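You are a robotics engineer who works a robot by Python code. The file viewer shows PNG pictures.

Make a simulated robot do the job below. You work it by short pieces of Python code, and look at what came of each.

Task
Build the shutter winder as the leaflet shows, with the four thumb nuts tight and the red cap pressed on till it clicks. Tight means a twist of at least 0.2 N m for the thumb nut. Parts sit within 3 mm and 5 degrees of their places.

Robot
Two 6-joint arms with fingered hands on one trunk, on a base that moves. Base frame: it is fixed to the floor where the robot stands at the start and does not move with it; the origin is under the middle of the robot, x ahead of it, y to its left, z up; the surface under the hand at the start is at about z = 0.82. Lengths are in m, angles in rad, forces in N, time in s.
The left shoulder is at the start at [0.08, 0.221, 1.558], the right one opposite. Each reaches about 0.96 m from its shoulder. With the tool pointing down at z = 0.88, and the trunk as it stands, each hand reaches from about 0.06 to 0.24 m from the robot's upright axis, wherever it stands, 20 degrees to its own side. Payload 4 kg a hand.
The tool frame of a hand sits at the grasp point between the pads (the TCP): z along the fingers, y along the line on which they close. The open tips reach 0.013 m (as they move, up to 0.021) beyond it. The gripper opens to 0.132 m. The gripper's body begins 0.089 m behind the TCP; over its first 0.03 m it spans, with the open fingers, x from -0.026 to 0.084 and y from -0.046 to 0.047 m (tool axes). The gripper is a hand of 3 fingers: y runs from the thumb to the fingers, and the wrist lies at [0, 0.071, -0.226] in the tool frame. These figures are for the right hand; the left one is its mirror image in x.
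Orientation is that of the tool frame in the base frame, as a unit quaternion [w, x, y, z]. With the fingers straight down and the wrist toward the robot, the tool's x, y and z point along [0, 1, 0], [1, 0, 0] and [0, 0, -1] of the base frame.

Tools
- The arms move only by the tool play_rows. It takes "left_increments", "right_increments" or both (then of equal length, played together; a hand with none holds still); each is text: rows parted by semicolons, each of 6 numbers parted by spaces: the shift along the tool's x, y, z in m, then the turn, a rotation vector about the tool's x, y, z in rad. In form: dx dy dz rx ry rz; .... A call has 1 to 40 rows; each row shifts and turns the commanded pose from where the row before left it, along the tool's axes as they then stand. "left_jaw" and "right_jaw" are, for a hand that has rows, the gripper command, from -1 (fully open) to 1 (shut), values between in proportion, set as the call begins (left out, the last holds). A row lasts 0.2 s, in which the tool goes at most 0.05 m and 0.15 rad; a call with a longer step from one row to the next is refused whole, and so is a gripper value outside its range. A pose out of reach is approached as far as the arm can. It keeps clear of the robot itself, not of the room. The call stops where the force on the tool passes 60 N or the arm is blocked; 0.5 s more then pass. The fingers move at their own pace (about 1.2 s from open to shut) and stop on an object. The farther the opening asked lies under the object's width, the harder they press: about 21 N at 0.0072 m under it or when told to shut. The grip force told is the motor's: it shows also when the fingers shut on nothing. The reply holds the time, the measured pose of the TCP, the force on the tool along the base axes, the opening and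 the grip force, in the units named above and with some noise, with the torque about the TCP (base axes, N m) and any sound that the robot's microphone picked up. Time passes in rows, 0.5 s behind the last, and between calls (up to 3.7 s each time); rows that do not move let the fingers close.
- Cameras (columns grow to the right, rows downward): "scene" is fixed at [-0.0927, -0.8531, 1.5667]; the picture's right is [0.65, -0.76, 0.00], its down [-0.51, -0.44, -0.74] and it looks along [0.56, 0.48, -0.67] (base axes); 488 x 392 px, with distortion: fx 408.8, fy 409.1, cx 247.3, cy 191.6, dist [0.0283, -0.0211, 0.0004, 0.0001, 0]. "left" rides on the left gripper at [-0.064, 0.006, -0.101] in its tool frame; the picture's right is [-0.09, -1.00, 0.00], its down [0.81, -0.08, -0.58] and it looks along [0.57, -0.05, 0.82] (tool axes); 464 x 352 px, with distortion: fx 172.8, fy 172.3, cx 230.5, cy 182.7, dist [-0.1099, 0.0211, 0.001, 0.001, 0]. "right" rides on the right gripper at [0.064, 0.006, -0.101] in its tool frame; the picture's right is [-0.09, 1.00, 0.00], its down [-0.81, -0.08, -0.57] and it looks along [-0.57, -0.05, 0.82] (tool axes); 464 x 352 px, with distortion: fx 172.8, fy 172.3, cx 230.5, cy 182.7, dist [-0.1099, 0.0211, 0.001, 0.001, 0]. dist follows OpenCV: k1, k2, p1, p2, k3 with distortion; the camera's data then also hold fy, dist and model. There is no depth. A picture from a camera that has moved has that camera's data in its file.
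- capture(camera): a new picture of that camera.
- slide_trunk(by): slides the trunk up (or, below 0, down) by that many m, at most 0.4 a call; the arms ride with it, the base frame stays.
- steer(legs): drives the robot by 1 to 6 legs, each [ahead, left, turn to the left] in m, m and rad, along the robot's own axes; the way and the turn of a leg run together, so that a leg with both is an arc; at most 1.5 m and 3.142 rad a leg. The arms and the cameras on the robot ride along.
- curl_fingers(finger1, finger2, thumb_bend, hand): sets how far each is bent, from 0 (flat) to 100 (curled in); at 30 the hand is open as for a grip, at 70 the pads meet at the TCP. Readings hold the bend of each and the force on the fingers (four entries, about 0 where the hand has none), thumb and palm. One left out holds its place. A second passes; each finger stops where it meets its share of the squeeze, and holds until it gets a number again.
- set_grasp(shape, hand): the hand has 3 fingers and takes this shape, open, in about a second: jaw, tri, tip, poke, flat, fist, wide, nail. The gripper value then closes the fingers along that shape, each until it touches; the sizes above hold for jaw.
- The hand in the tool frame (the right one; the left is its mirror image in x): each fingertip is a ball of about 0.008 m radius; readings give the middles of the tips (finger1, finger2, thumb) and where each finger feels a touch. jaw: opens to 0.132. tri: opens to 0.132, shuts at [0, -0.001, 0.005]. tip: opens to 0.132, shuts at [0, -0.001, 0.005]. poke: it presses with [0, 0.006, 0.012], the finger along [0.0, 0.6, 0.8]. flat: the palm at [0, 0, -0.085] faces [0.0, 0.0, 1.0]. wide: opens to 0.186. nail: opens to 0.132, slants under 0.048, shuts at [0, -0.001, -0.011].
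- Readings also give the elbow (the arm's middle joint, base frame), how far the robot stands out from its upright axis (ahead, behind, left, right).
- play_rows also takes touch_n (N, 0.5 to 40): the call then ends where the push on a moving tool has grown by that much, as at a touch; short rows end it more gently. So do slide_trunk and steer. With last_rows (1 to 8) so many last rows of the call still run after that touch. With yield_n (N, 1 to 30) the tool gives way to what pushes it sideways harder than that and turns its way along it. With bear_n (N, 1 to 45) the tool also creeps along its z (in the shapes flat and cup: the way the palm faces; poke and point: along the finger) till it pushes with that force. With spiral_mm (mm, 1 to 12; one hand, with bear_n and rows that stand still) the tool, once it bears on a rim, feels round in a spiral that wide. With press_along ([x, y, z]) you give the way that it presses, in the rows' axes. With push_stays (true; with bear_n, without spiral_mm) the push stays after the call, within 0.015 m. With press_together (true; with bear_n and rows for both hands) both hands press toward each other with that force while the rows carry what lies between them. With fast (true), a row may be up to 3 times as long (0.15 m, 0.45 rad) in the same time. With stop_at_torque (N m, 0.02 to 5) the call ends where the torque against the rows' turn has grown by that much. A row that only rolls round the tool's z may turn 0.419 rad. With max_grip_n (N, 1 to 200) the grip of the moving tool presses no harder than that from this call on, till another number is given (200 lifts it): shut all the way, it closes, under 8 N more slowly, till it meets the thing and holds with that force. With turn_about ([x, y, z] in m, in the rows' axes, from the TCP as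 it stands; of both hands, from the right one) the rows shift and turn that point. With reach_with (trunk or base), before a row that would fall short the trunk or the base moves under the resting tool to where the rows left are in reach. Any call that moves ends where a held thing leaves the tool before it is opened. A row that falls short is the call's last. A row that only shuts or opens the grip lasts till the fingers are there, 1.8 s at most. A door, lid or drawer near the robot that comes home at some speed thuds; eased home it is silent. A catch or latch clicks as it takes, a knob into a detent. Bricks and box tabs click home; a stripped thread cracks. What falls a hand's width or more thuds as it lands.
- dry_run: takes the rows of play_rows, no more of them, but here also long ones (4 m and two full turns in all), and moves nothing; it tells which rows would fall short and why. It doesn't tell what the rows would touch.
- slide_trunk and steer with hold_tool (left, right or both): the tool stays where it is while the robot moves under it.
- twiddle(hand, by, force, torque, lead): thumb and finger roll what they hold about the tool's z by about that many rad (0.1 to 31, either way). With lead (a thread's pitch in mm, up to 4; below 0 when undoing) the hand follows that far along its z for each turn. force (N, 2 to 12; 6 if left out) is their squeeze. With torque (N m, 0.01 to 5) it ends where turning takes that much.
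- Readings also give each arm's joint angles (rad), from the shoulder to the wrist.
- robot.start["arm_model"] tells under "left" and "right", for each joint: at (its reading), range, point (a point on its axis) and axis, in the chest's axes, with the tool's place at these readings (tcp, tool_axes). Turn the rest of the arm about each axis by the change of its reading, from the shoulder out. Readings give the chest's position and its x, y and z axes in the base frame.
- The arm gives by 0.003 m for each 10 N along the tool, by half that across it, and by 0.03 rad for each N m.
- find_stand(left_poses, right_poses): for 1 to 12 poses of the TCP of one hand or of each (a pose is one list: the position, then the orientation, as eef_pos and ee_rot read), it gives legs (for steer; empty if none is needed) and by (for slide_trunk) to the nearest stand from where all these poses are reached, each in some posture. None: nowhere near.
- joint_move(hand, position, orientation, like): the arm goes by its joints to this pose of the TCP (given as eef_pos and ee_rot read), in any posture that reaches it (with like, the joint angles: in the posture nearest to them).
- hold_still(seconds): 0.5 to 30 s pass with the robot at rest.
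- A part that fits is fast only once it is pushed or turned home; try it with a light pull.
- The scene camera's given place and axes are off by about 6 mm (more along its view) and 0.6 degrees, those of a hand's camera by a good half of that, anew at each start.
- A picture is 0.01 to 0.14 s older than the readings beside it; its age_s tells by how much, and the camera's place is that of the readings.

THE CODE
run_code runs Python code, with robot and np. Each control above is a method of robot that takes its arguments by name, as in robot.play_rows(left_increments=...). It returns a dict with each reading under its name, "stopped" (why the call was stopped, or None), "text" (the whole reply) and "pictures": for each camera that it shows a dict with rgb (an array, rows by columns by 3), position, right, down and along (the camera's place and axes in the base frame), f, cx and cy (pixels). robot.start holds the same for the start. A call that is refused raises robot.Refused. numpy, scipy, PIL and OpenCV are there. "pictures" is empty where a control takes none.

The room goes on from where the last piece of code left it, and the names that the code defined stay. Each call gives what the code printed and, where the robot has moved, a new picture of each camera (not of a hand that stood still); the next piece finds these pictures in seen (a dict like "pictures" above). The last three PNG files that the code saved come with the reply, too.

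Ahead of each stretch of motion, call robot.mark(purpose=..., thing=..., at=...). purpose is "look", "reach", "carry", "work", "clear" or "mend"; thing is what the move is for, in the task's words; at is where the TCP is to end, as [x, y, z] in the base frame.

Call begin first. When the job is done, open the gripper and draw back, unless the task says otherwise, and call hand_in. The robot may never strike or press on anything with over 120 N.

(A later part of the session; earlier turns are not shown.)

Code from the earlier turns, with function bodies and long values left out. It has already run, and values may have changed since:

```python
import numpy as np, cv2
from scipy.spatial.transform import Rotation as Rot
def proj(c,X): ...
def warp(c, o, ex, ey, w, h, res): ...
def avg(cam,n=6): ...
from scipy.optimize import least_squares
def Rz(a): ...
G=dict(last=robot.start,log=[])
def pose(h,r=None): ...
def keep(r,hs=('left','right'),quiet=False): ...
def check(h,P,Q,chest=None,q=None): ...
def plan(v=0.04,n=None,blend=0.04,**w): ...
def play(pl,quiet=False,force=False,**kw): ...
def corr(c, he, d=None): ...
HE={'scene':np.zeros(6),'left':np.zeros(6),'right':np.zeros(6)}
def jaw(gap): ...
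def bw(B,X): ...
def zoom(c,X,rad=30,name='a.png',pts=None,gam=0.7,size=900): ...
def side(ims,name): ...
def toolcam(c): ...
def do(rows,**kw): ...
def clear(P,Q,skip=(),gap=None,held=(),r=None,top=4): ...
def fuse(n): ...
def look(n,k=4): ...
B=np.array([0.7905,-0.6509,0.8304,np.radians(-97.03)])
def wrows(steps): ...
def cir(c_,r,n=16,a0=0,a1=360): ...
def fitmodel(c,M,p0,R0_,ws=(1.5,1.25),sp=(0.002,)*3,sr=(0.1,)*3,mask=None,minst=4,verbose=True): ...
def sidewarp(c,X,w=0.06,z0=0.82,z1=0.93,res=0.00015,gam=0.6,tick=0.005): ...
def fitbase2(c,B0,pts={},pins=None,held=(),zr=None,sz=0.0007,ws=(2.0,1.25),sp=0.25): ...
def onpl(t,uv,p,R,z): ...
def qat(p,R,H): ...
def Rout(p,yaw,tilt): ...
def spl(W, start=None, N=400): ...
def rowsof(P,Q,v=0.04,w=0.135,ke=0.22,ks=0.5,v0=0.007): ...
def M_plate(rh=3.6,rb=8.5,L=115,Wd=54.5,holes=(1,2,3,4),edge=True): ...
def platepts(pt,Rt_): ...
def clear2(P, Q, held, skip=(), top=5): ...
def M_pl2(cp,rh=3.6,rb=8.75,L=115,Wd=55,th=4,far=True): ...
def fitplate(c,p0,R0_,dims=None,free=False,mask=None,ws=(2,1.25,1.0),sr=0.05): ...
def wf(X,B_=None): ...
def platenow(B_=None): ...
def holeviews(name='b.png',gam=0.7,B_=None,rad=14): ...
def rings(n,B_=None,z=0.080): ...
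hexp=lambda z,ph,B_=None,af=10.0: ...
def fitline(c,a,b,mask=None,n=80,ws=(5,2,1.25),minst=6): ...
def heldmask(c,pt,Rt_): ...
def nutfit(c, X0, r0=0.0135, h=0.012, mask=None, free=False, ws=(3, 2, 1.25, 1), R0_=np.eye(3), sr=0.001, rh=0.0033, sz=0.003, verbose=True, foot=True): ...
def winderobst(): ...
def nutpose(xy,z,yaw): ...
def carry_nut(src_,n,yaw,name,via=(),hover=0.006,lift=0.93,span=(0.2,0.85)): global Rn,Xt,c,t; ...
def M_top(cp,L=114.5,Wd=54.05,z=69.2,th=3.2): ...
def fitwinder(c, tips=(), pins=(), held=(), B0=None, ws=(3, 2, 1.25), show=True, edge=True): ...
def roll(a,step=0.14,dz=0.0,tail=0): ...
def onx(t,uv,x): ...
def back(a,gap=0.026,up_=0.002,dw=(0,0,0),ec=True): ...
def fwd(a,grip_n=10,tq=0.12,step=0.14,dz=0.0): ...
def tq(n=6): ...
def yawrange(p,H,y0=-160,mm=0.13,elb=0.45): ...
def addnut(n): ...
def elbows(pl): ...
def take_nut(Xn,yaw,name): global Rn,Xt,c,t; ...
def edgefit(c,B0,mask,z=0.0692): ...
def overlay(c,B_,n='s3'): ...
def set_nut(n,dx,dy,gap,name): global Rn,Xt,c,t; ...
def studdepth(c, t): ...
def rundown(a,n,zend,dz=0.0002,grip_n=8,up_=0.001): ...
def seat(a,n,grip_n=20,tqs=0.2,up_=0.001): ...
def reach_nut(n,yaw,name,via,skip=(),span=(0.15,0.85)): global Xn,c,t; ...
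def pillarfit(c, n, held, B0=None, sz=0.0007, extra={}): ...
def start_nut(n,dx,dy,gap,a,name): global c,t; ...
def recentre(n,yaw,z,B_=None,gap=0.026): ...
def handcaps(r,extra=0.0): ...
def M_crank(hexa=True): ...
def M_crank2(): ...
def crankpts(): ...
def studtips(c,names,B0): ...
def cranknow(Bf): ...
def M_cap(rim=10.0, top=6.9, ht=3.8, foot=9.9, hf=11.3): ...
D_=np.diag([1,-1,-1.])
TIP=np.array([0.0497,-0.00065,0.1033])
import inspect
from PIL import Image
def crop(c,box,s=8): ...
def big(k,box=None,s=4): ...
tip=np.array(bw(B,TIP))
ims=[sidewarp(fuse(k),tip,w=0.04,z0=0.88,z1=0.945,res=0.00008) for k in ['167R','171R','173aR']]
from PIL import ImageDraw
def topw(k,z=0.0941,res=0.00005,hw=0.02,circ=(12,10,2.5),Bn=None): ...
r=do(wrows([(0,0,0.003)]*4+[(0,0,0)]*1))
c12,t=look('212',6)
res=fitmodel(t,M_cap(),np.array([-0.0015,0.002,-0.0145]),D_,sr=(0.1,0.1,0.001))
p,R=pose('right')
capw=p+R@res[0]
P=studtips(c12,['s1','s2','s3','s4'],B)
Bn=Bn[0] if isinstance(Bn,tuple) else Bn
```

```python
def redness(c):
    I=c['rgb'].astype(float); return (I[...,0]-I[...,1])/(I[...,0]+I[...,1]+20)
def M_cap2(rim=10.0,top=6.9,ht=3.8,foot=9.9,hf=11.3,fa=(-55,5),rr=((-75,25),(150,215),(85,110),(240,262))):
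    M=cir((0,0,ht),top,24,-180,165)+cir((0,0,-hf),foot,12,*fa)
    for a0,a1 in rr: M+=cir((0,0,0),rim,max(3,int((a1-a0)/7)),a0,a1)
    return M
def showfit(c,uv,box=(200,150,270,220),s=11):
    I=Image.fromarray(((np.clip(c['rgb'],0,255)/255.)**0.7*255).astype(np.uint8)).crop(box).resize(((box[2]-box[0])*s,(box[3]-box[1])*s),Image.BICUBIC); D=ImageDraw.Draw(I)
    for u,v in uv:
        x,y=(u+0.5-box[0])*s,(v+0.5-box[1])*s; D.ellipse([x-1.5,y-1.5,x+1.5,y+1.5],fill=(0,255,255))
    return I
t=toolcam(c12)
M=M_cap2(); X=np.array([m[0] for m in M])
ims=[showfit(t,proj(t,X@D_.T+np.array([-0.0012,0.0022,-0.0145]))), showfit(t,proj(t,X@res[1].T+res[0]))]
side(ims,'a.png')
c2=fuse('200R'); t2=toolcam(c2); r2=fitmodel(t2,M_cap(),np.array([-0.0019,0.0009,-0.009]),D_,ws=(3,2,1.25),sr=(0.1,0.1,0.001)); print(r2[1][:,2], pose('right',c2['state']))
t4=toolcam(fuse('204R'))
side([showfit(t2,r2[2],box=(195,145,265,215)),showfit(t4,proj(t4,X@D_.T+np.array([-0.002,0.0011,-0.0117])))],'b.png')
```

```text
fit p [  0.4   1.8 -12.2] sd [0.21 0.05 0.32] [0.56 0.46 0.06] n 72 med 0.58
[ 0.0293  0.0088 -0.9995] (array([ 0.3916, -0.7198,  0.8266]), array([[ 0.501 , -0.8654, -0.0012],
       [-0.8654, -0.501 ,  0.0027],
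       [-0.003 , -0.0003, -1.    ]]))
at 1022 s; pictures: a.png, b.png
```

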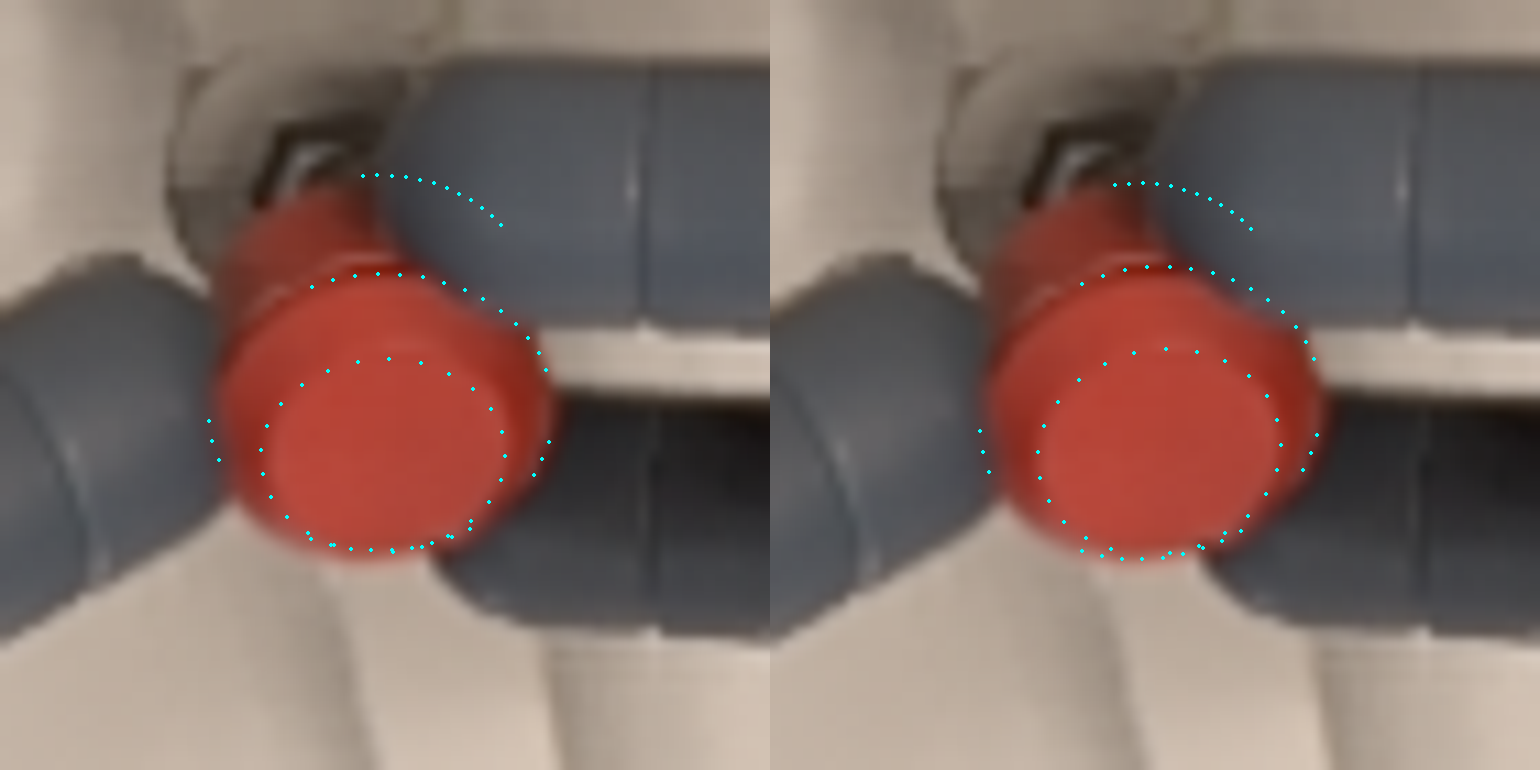

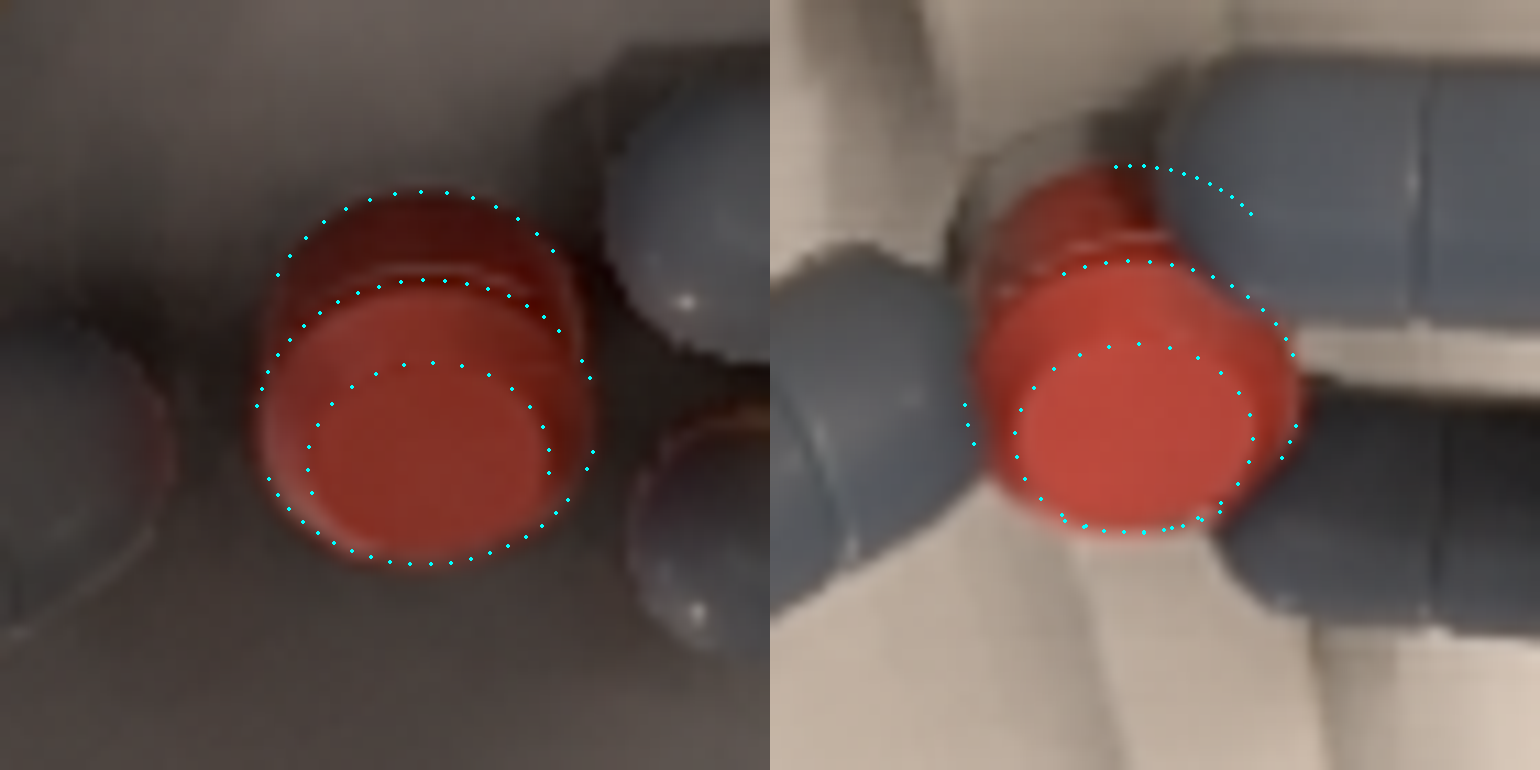

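```python
M=M_cap2(fa=(0,72),rr=((-15,70),(122,195),(-108,-72)))
out=[]
for nm,dz in [('202R',0),('203R',0),('204R',0),('205R',-0.002),('208R',-0.006),('210R',-0.003),('211R',-0.003),('212R',-0.003)]:
    cc=fuse(nm); tt=toolcam(cc); p,R=pose('right',cc['state'])
    rs=fitmodel(tt,M,np.array([-0.0016,0.0016,-0.0116+dz]),D_,verbose=False,sr=(0.15,0.15,0.001),ws=(1.5,1.25,1.0))
    P=studtips(cc,['s1','s2','s3','s4'],B)
    import io,contextlib
    with contextlib.redirect_stdout(io.StringIO()): Bn=fitbase2(cc,B,pts=P,sz=0.002)
    Bn=Bn[0] if isinstance(Bn,tuple) else Bn
    ax=rs[1][:,2]; foot=rs[0]-ax*0.0113
    print(nm,'in hand',(rs[0]*1000).round(1),'axis',ax.round(3),'| winder rim',wf(p+R@rs[0],Bn),'foot',wf(p+R@foot,Bn),'axis',(Rz(-Bn[3])@R@ax).round(3))
    if nm in('204R','212R'): out.append(showfit(tt,rs[2]))
side(out,'a.png')
```

```text
202R in hand [ -0.3   1.6 -12.7] axis [ 0.016  0.043 -0.999] | winder rim [ 49.99   0.64 121.83] foot [ 49.87   1.1  110.54] axis [ 0.011 -0.041  0.999]
203R in hand [ -0.4   1.3 -12.8] axis [ 0.018  0.073 -0.997] | winder rim [ 49.73  -1.29 118.55] foot [ 49.63  -0.48 107.28] axis [ 0.009 -0.072  0.997]
204R in hand [ -1.    1.2 -12.8] axis [ 0.024  0.029 -0.999] | winder rim [ 49.03  -0.92 105.68] foot [48.82 -0.61 94.39] axis [ 0.019 -0.028  0.999]
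205R in hand [ -1.5   2.1 -14. ] axis [-0.011  0.119 -0.993] | winder rim [ 48.37  -1.35 105.16] foot [48.65 -0.01 93.95] axis [-0.024 -0.119  0.993]
208R in hand [ -1.3   2.9 -18.3] axis [ 0.02   0.066 -0.998] | winder rim [ 48.64  -0.58 105.92] foot [48.58  0.3  94.65] axis [ 0.005 -0.078  0.997]
210R in hand [ -1.6   2.2 -14.8] axis [ 0.     0.1   -0.995] | winder rim [ 47.11  -1.97 105.11] foot [47.22 -0.81 93.87] axis [-0.01  -0.103  0.995]
211R in hand [ -1.    2.3 -15.1] axis [ 0.013  0.121 -0.993] | winder rim [ 48.07  -2.39 108.7 ] foot [48.05 -0.99 97.49] axis [ 0.002 -0.124  0.992]
212R in hand [ -0.5   2.3 -15.5] axis [ 0.062  0.088 -0.994] | winder rim [ 48.68  -2.76 121.65] foot [ 48.07  -1.67 110.42] axis [ 0.054 -0.096  0.994]
at 1022 s; pictures: a.png
```

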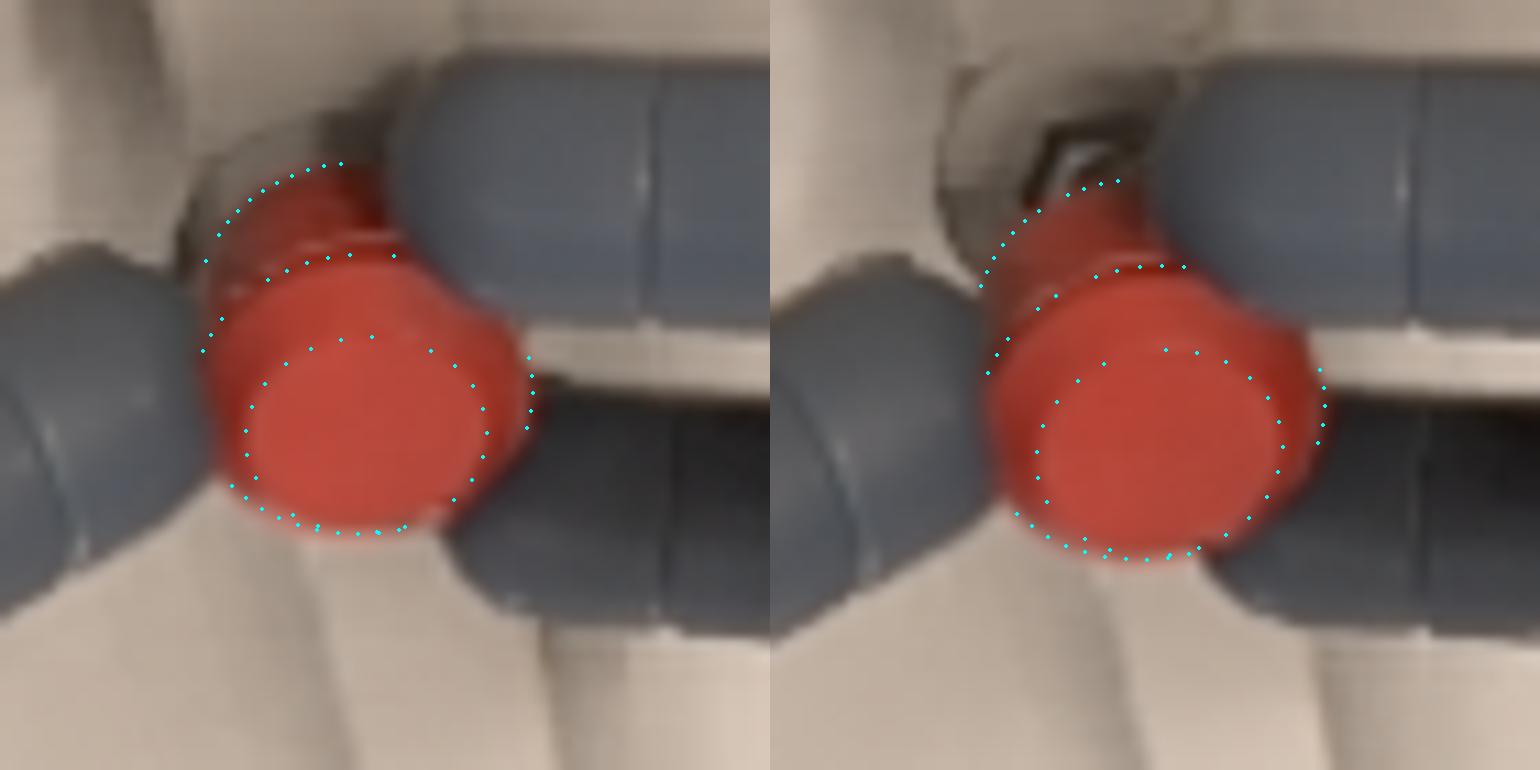

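```python
p,R=pose('right'); foot_t=np.array([-0.0012,0.0013,-0.0043])
fw=p+R@foot_t
R1=R@Rot.from_rotvec([-0.075,0,0]).as_matrix()
ft=fw+Rz(B[3])@np.array([0.0007,0.0012,-0.0035])
p1=ft-R1@foot_t
robot.mark(purpose='carry',thing='red cap',at=[float(p1[0]),float(p1[1]),0.922])
d=R.T@(p1-p)
rows='; '.join(['%.6f %.6f %.6f %.6f 0 0'%(*(Rot.from_rotvec([0.025*i,0,0]).as_matrix()@d/3),-0.025) for i in range(3)]+['0 0 0 0 0 0'])
r=do(rows)
def capnow(nm,z0=-0.0152,k=5):
    cc,tt=look(nm,k); p,R=pose('right',cc['state'])
    rs=fitmodel(tt,M,np.array([-0.001,0.002,z0]),D_,verbose=False,sr=(0.15,0.15,0.001),ws=(1.5,1.25,1.0))
    P=studtips(cc,['s1','s2','s3','s4'],B)
    with contextlib.redirect_stdout(io.StringIO()): Bn=fitbase2(cc,B,pts=P,sz=0.002)
    Bn=Bn[0] if isinstance(Bn,tuple) else Bn
    ax=rs[1][:,2]; foot=rs[0]-ax*0.0113
    print(nm,'in hand',(rs[0]*1000).round(1),'axis',ax.round(3),'| winder rim',wf(p+R@rs[0],Bn),'foot',wf(p+R@foot,Bn),'axis',(Rz(-Bn[3])@R@ax).round(3))
    side([topw(nm+'R',Bn=Bn),showfit(tt,rs[2])],'a.png')
    return cc,tt,rs,Bn
_=capnow('213')
```

```text
t 1023.2 stopped: None
  right [ 0.7853 -0.7013  0.9341] yaw 167.7 z [-0.0719  0.0191 -0.9972] F [0.4, 0.1, -0.2] T [0.03, -0.02, 0.02] gap 0.0113 grip 12.2 ff [6.6, 6.2, 0.0, 0.0, 9.7, 0.0]
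  > right joints allow a turn about the tool's z of: [0.175, -1.745]
213 in hand [ -0.5   2.3 -15.6] axis [ 0.048  0.086 -0.995] | winder rim [ 49.83  -0.   117.71] foot [ 49.28   0.18 106.43] axis [ 0.049 -0.016  0.999]
at 1023 s; pictures: scene, right, a.png
```

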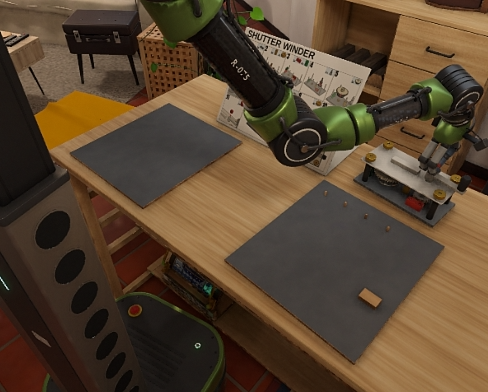

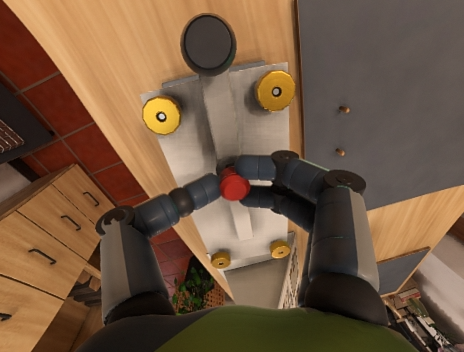

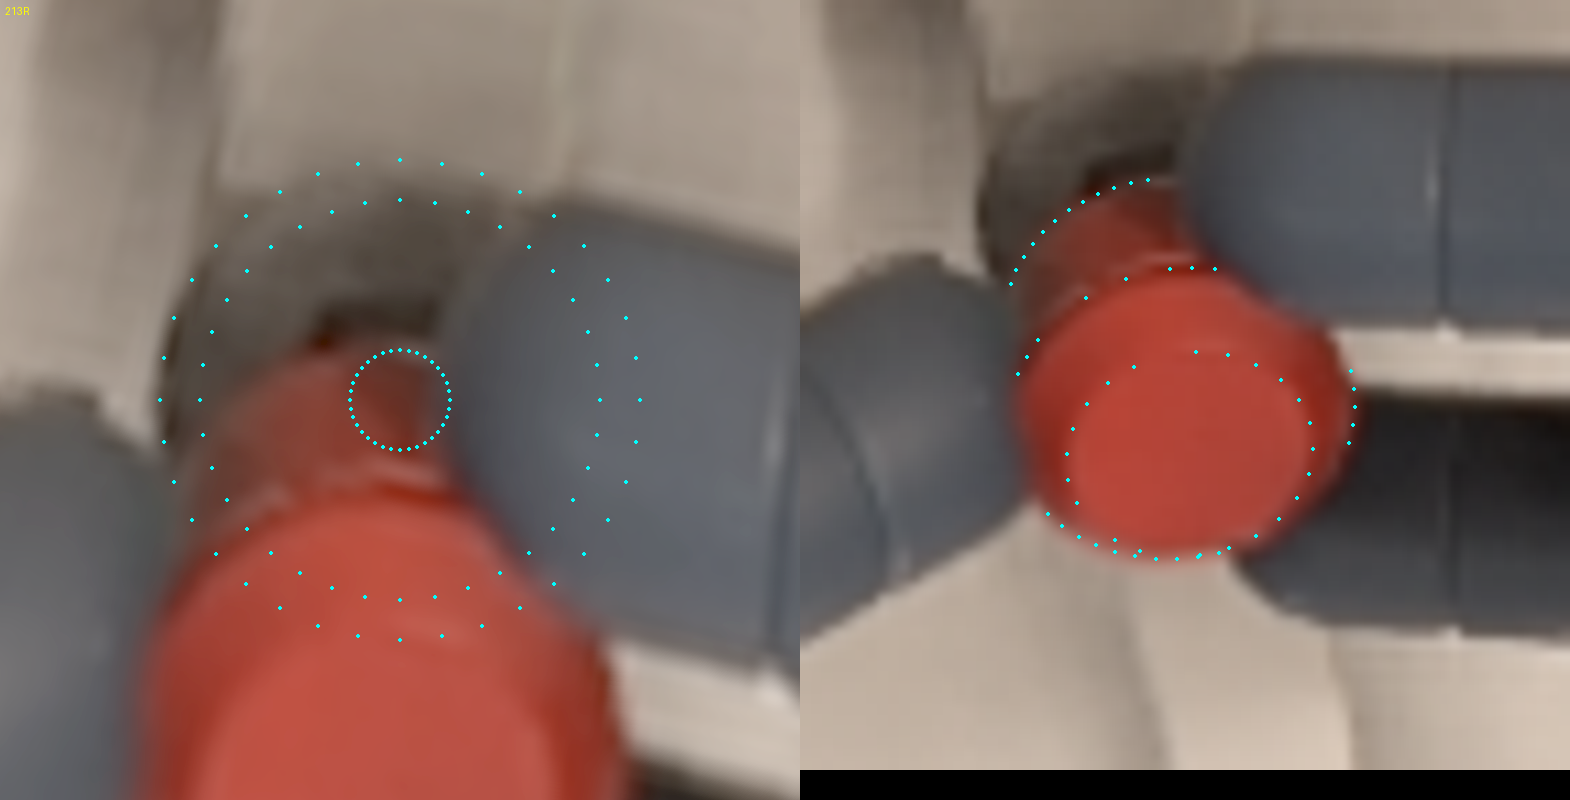

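```python
sh=Rz(B[3])@np.array([-0.0001,-0.0006,0])
r=do(wrows([sh+[0,0,-0.001]]+[(0,0,-0.0012)]*13),touch_n=2.5)
print(r['right_fingertips'],r['right_touch'])
_=capnow('214')
```

```text
t 1026.2 stopped: stopped in row 12 (right hand): the force on the tool changed by as much as was asked; the commanded pose now lies on the row's line, as far along as the tool got
  right [ 0.7856 -0.7011  0.9225] yaw 167.7 z [-0.0706  0.0175 -0.9973] F [1.4, 0.9, 1.6] T [0.03, -0.02, -0.03] gap 0.0115 grip 12.2 ff [6.7, 6.5, 0.0, 0.0, 12.0, 0.1]
  > right joints allow a turn about the tool's z of: [0.175, -1.745]
  > stopped in row 12 (right hand): the force on the tool changed by as much as was asked; the commanded pose now lies on the row's line, as far along as the tool got
[[0.0113, 0.0106, -0.0112], [-0.0117, 0.0124, -0.0126], [-0.0006, -0.0134, -0.0136]] [[0.0083, 0.0081, -0.0127], [-0.0071, 0.0087, -0.0138], [-0.0008, -0.0089, -0.0134]]
214 in hand [ -0.6   2.7 -15.5] axis [ 0.072  0.1   -0.992] | winder rim [ 49.31  -0.16 108.05] foot [48.5   0.23 96.79] axis [ 0.071 -0.034  0.997]
at 1026 s; pictures: scene, right, a.png
```

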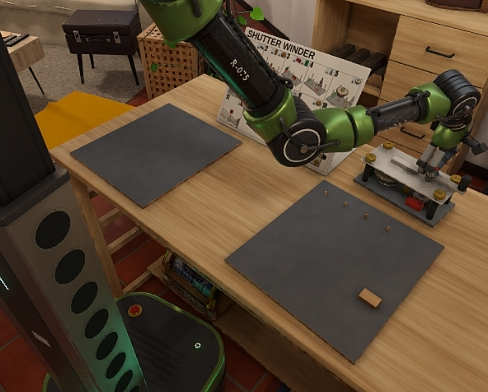

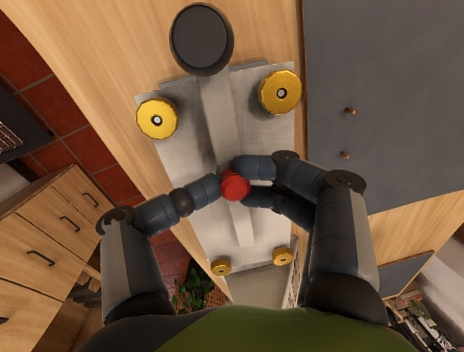

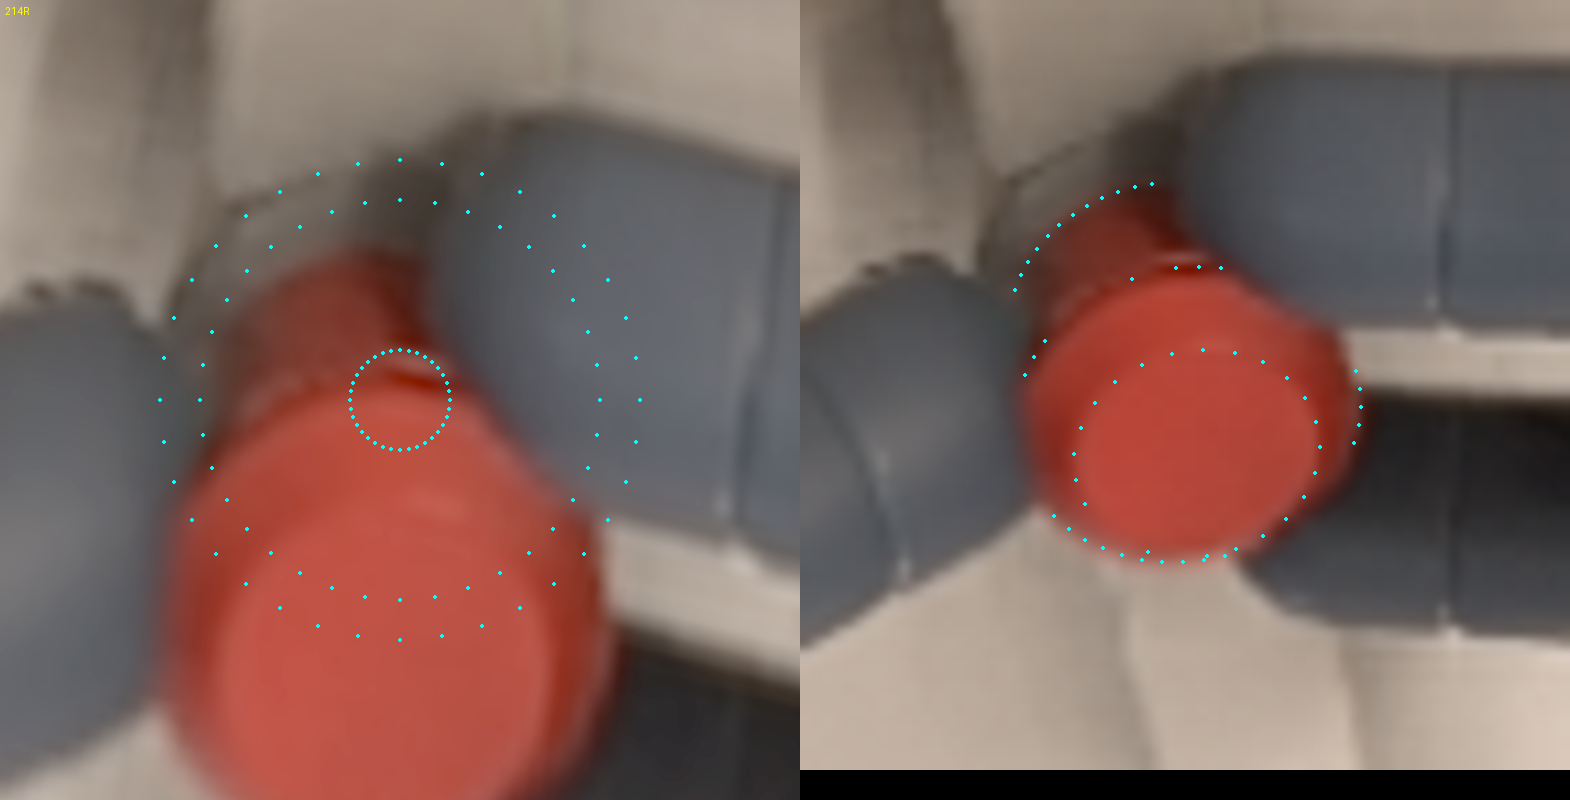

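```python
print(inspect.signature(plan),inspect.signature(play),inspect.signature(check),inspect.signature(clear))
print(set((e.get('right_shape')) for e in G['log']))
p,R=pose('right')
capc=np.array(bw(B,TIP)); capc[2]=0.9405
R0v=R@Rot.from_rotvec([0.072,0,0]).as_matrix(); print(R0v.round(3))
zz=np.array([0,0,-1.]); yy=R0v[:,1]-zz*(R0v[:,1]@zz); yy/=np.linalg.norm(yy); R0v=np.c_[np.cross(yy,zz),yy,zz]
Rp=R0v@Rot.from_rotvec([0.40,0,0]).as_matrix(); print(Rp.round(3), Rp.T@zz)
ball=np.array([0,0.001,0.005])
pp=capc+[0,0,0.008]-Rp@ball; ps=pp+[0,0,0.022]; print(pp,ps)
pl=plan(right=[(p+[0,0,0.022],R),(ps,Rp),(pp,Rp)],v=0.015)
check('right',*pl['right'])
```

```text
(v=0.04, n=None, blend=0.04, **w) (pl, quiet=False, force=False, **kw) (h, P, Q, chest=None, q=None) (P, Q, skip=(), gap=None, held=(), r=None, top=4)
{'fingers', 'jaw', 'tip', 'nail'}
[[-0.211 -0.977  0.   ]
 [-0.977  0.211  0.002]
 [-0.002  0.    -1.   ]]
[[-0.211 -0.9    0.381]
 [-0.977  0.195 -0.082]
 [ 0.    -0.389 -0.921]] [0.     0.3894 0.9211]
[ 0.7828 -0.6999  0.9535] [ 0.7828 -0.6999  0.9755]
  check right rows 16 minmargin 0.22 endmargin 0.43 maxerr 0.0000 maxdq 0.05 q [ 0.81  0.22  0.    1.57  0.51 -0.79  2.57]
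at 1026 s; pictures: none, as the robot has not moved
```

```python
robot.mark(purpose='reach',thing='red cap',at=[float(v) for v in pp])
r=do(wrows([(0,0,0.0005),(0,0,0.0005),(0,0,0)]),right_jaw=jaw(0.026),max_grip_n=200)
print(r['right_fingertips'],r['right_touch'] if 'right_touch' in r else None)
c15,t15=look('215',4)
if r['right_finger_gap']>0.02 and np.linalg.norm(r['right_ft_force'])<3:
    p,R=pose('right')
    r=play(plan(right=[(p+[0,0,0.024],R),(ps+[0,0,0.003],Rp)],v=0.015,blend=0.01))
    r=keep(robot.set_grasp(shape='poke',hand='right'),('right',))
    print(r['right_fingertips'],r['right_bend'])
    c16,t16=look('216',5)
    side([crop(c15,(182,135,282,235)),crop(c16,(182,100,282,200))],'a.png')
```

```text
t 1027.8 stopped: None
  right [ 0.7849 -0.7007  0.9233] yaw 167.7 z [-0.0719  0.0191 -0.9972] F [-0.2, 0.8, -0.2] T [0.04, 0.03, 0.01] gap 0.0262 grip 0.1 ff [0.0, 0.0, 0.1, 0.1, 0.1, 0.0]
  > right joints allow a turn about the tool's z of: [0.175, -1.745]
[[0.0118, 0.0207, -0.0106], [-0.0122, 0.0212, -0.0106], [-0.0001, -0.0221, -0.0121]] None
  check right rows 15 minmargin 0.21 endmargin 0.38 maxerr 0.0000 maxdq 0.04 q [ 0.81  0.23  0.    1.63  0.48 -0.86  2.62]
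t 1031.2 stopped: None
  right [ 0.782  -0.6993  0.9794] yaw 167.8 z [ 0.3761 -0.0819 -0.9229] F [0.2, 0.0, 0.4] T [0.02, 0.02, -0.04] gap 0.0262 grip 0.1 ff [0.1, 0.1, 0.0, 0.1, 0.1, 0.1]
  > right joints allow a turn about the tool's z of: [0.175, -2.094]
  err right [-0.7693  0.63    0.9053] mm [0.0139 0.281  0.018 ] deg
t 1032.8 stopped: None
  right [ 0.7821 -0.6994  0.9791] yaw 167.8 z [ 0.3761 -0.0819 -0.9229] F [-0.3, -0.5, 0.8] T [0.02, 0.01, 0.01] gap 0.0 grip 0.2 ff [0.1, 0.1, 0.0, 0.1, 0.0, 0.0]
[[0.0122, 0.0135, -0.0207], [-0.0123, 0.0138, -0.0208], [-0.0004, 0.025, -0.013]] [75.0, 75.0, 74.0]
at 1033 s; pictures: scene, right, a.png
```

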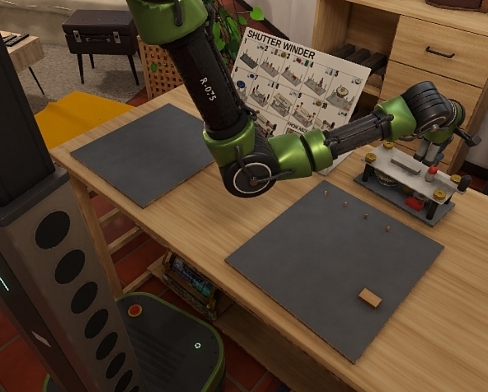

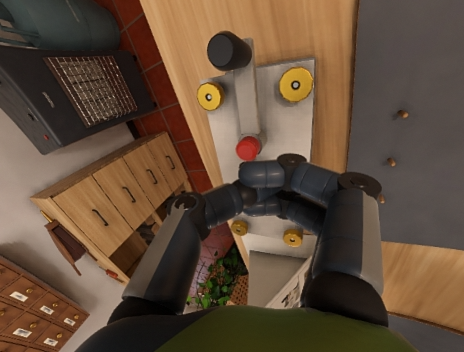

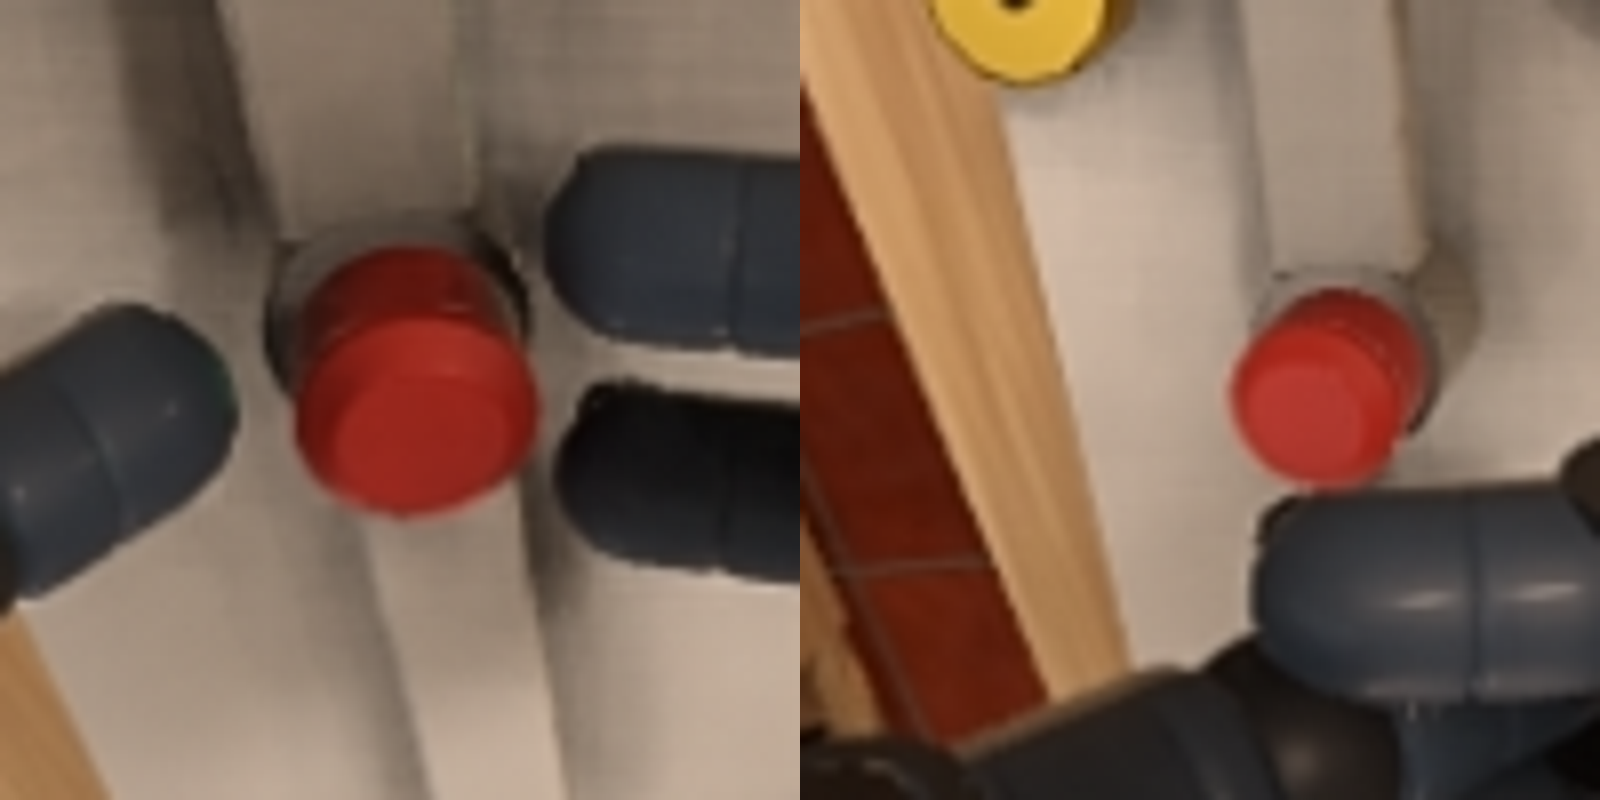

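```python
r=keep(robot.hold_still(seconds=1.0),('right',))
print(r['right_fingertips'],r['right_bend'],r['right_shape'])
c17,t17=look('217',5)
Image.fromarray(np.clip(c17['rgb'],0,255).astype(np.uint8)).crop((130,90,400,300)).resize((270*5,210*5),Image.BICUBIC).save('a.png')
```

```text
t 1033.8 stopped: None
  right [ 0.7821 -0.6994  0.979 ] yaw 167.8 z [ 0.3761 -0.0819 -0.9229] F [0.9, 0.1, -0.1] T [-0.01, -0.01, -0.01] gap 0.0 grip 0.1 ff [0.0, 0.1, 0.0, 0.1, 0.0, 0.0]
[[0.0116, 0.0141, -0.0214], [-0.0123, 0.0138, -0.0208], [-0.0005, 0.026, -0.0127]] [75.0, 75.0, 75.0] poke
at 1034 s; pictures: scene, a.png
```

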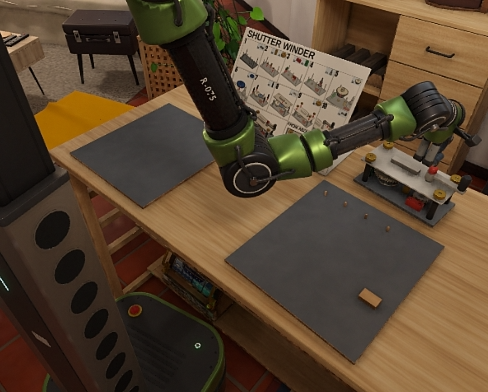

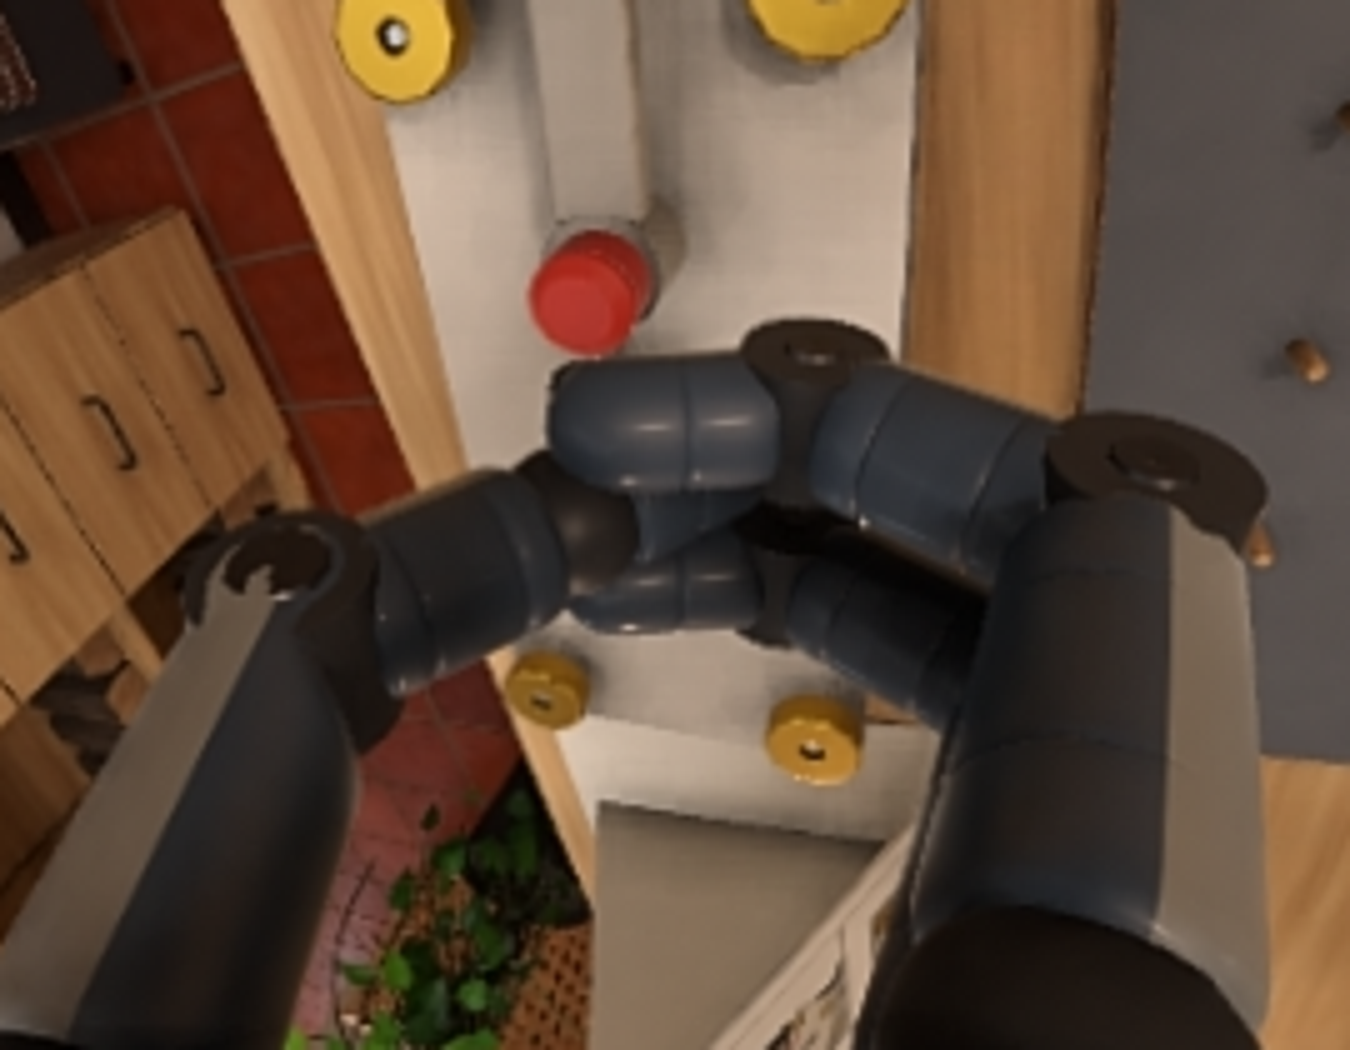

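```python
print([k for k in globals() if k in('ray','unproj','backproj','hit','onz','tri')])
def ray_t(t,uv):
    f=lambda v:proj(t,np.array([0.0,v[0],v[1]]))-np.array(uv)
    return least_squares(f,[0,0],x_scale=0.001).x
for nm,uv in [('thumb distal joint',(590,520)),('thumb mid joint',(285,620)),('thumb tip end',(760,495))]:
    u=(130+uv[0]/5-0.5,90+uv[1]/5-0.5); print(nm,ray_t(t17,u).round(4))
I=Image.fromarray(((np.clip(c17['rgb'],0,255)/255.)**0.6*255).astype(np.uint8)).crop((160,140,340,250)).resize((180*8,110*8),Image.BICUBIC); D=ImageDraw.Draw(I)
def dot(X,col):
    u,v=proj(t17,np.array(X,float)); x,y=(u+0.5-160)*8,(v+0.5-140)*8; D.ellipse([x-4,y-4,x+4,y+4],fill=col)
dot([0,0.006,0.012],(255,0,255)); dot([0,0.001,0.005],(0,255,255))
for f_ in r['right_fingertips']: dot(f_,(255,255,0))
I.save('a.png')
# side view of the thumb plane x=0
im=warp(t17,np.array([0,-0.06,-0.06]),np.array([0,1.,0]),np.array([0,0,1.]),0.12,0.09,0.0001)
I=Image.fromarray(((np.clip(im,0,255)/255.)**0.6*255).astype(np.uint8)); D=ImageDraw.Draw(I)
for y in range(-60,61,10):
    for z in range(-60,31,10):
        D.ellipse([(y+60)*10-2,(z+60)*10-2,(y+60)*10+2,(z+60)*10+2],fill=(0,255,255) if y or z else (255,0,0))
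I.save('b.png')
p,R=pose('right',c17['state'])
P=studtips(c17,['s1','s2','s3','s4'],B); Bn=fitbase2(c17,B,pts=P,sz=0.002); Bn=Bn[0] if isinstance(Bn,tuple) else Bn
for nm in ['215R','216R','217R']:
    cc=fuse(nm); P=studtips(cc,['s1','s2','s3','s4'],B)
    with contextlib.redirect_stdout(io.StringIO()): Bn=fitbase2(cc,B,pts=P,sz=0.002)
    Bn=Bn[0] if isinstance(Bn,tuple) else Bn
    c0=np.array(bw(Bn,[TIP[0],TIP[1],0.106])); v=cc['position']-c0; az=np.arctan2(v[1],v[0])
    rs=fitmodel(cc,M_cap(),c0,Rz(az),ws=(2.5,1.5,1.25),sr=(0.1,0.1,0.001),verbose=False)
    print(nm,np.round(Bn[:3],4),'rim',wf(rs[0],Bn),'axis',(Rz(-Bn[3])@rs[1][:,2]).round(3),'world',rs[0].round(4))
```

```text
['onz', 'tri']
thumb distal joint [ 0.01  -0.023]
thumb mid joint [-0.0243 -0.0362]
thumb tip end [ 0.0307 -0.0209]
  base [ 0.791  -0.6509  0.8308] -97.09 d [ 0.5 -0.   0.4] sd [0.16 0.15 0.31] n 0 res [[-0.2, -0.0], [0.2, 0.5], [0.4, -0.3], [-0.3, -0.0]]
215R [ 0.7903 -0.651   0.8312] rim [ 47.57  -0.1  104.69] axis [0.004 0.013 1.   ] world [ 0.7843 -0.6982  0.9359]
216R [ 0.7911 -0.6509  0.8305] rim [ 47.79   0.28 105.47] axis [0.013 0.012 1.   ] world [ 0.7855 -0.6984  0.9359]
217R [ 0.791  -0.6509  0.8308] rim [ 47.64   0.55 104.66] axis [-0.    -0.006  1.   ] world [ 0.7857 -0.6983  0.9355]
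at 1034 s; pictures: a.png, b.png
```

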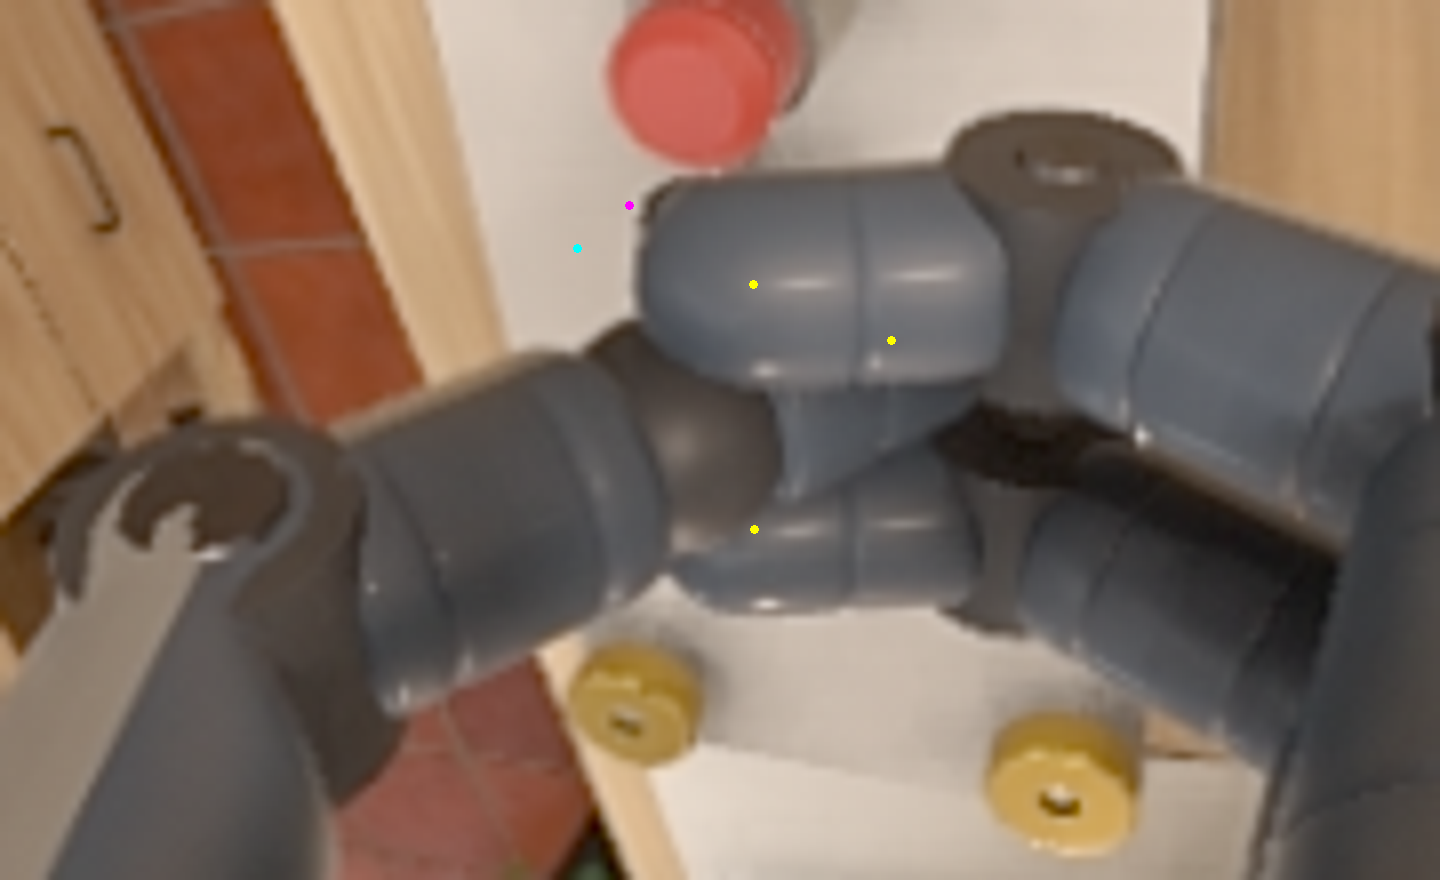

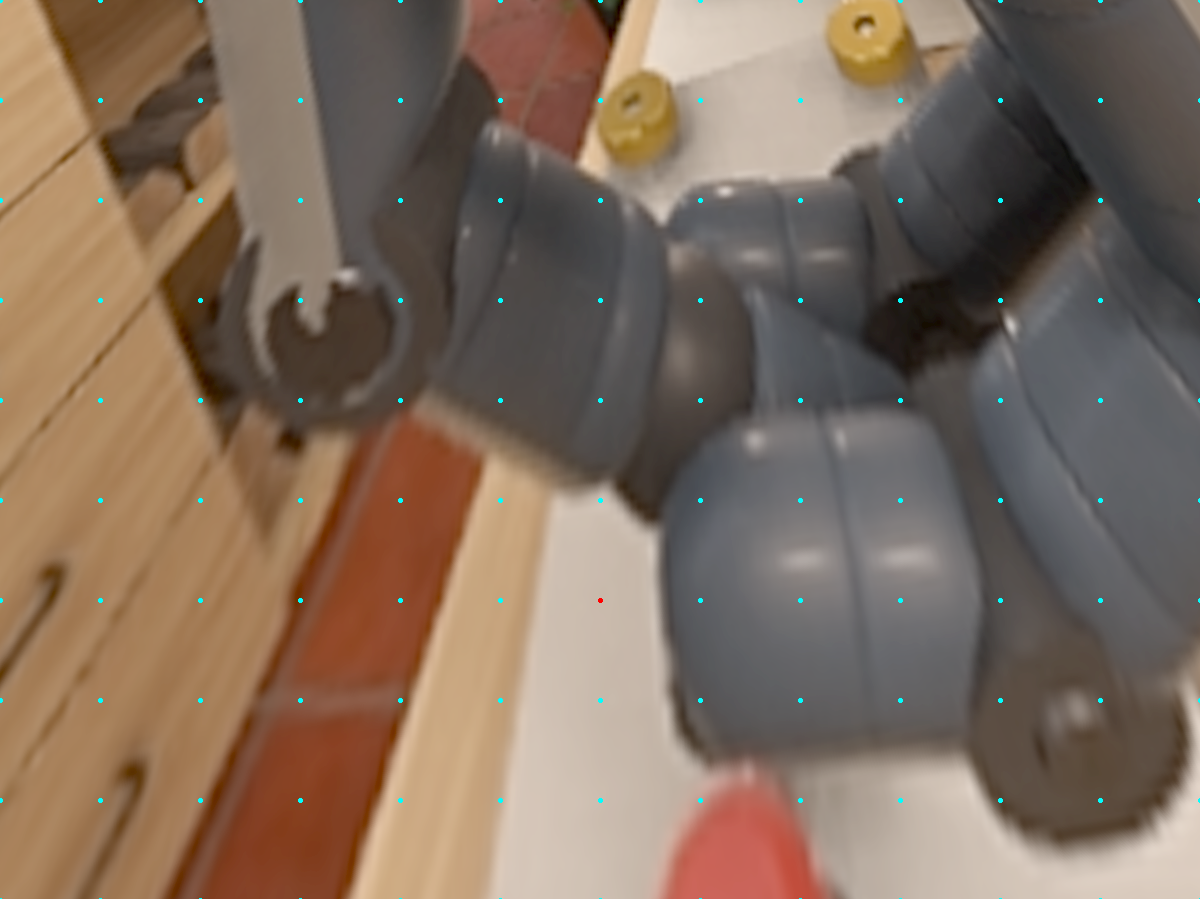

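```python
with contextlib.redirect_stdout(io.StringIO()):
    side([topw('215R'),topw('217R')],'a.png')
    side([topw('215R',z=0.1092,circ=(7,2.5)),topw('217R',z=0.1092,circ=(7,2.5))],'b.png')
sc=corr(avg('scene',8),HE['scene'])
zoom(sc,np.array(bw(B,[TIP[0],TIP[1],0.095])),rad=25,name='c.png')
```

```text
at 1034 s; pictures: a.png, b.png, c.png
```

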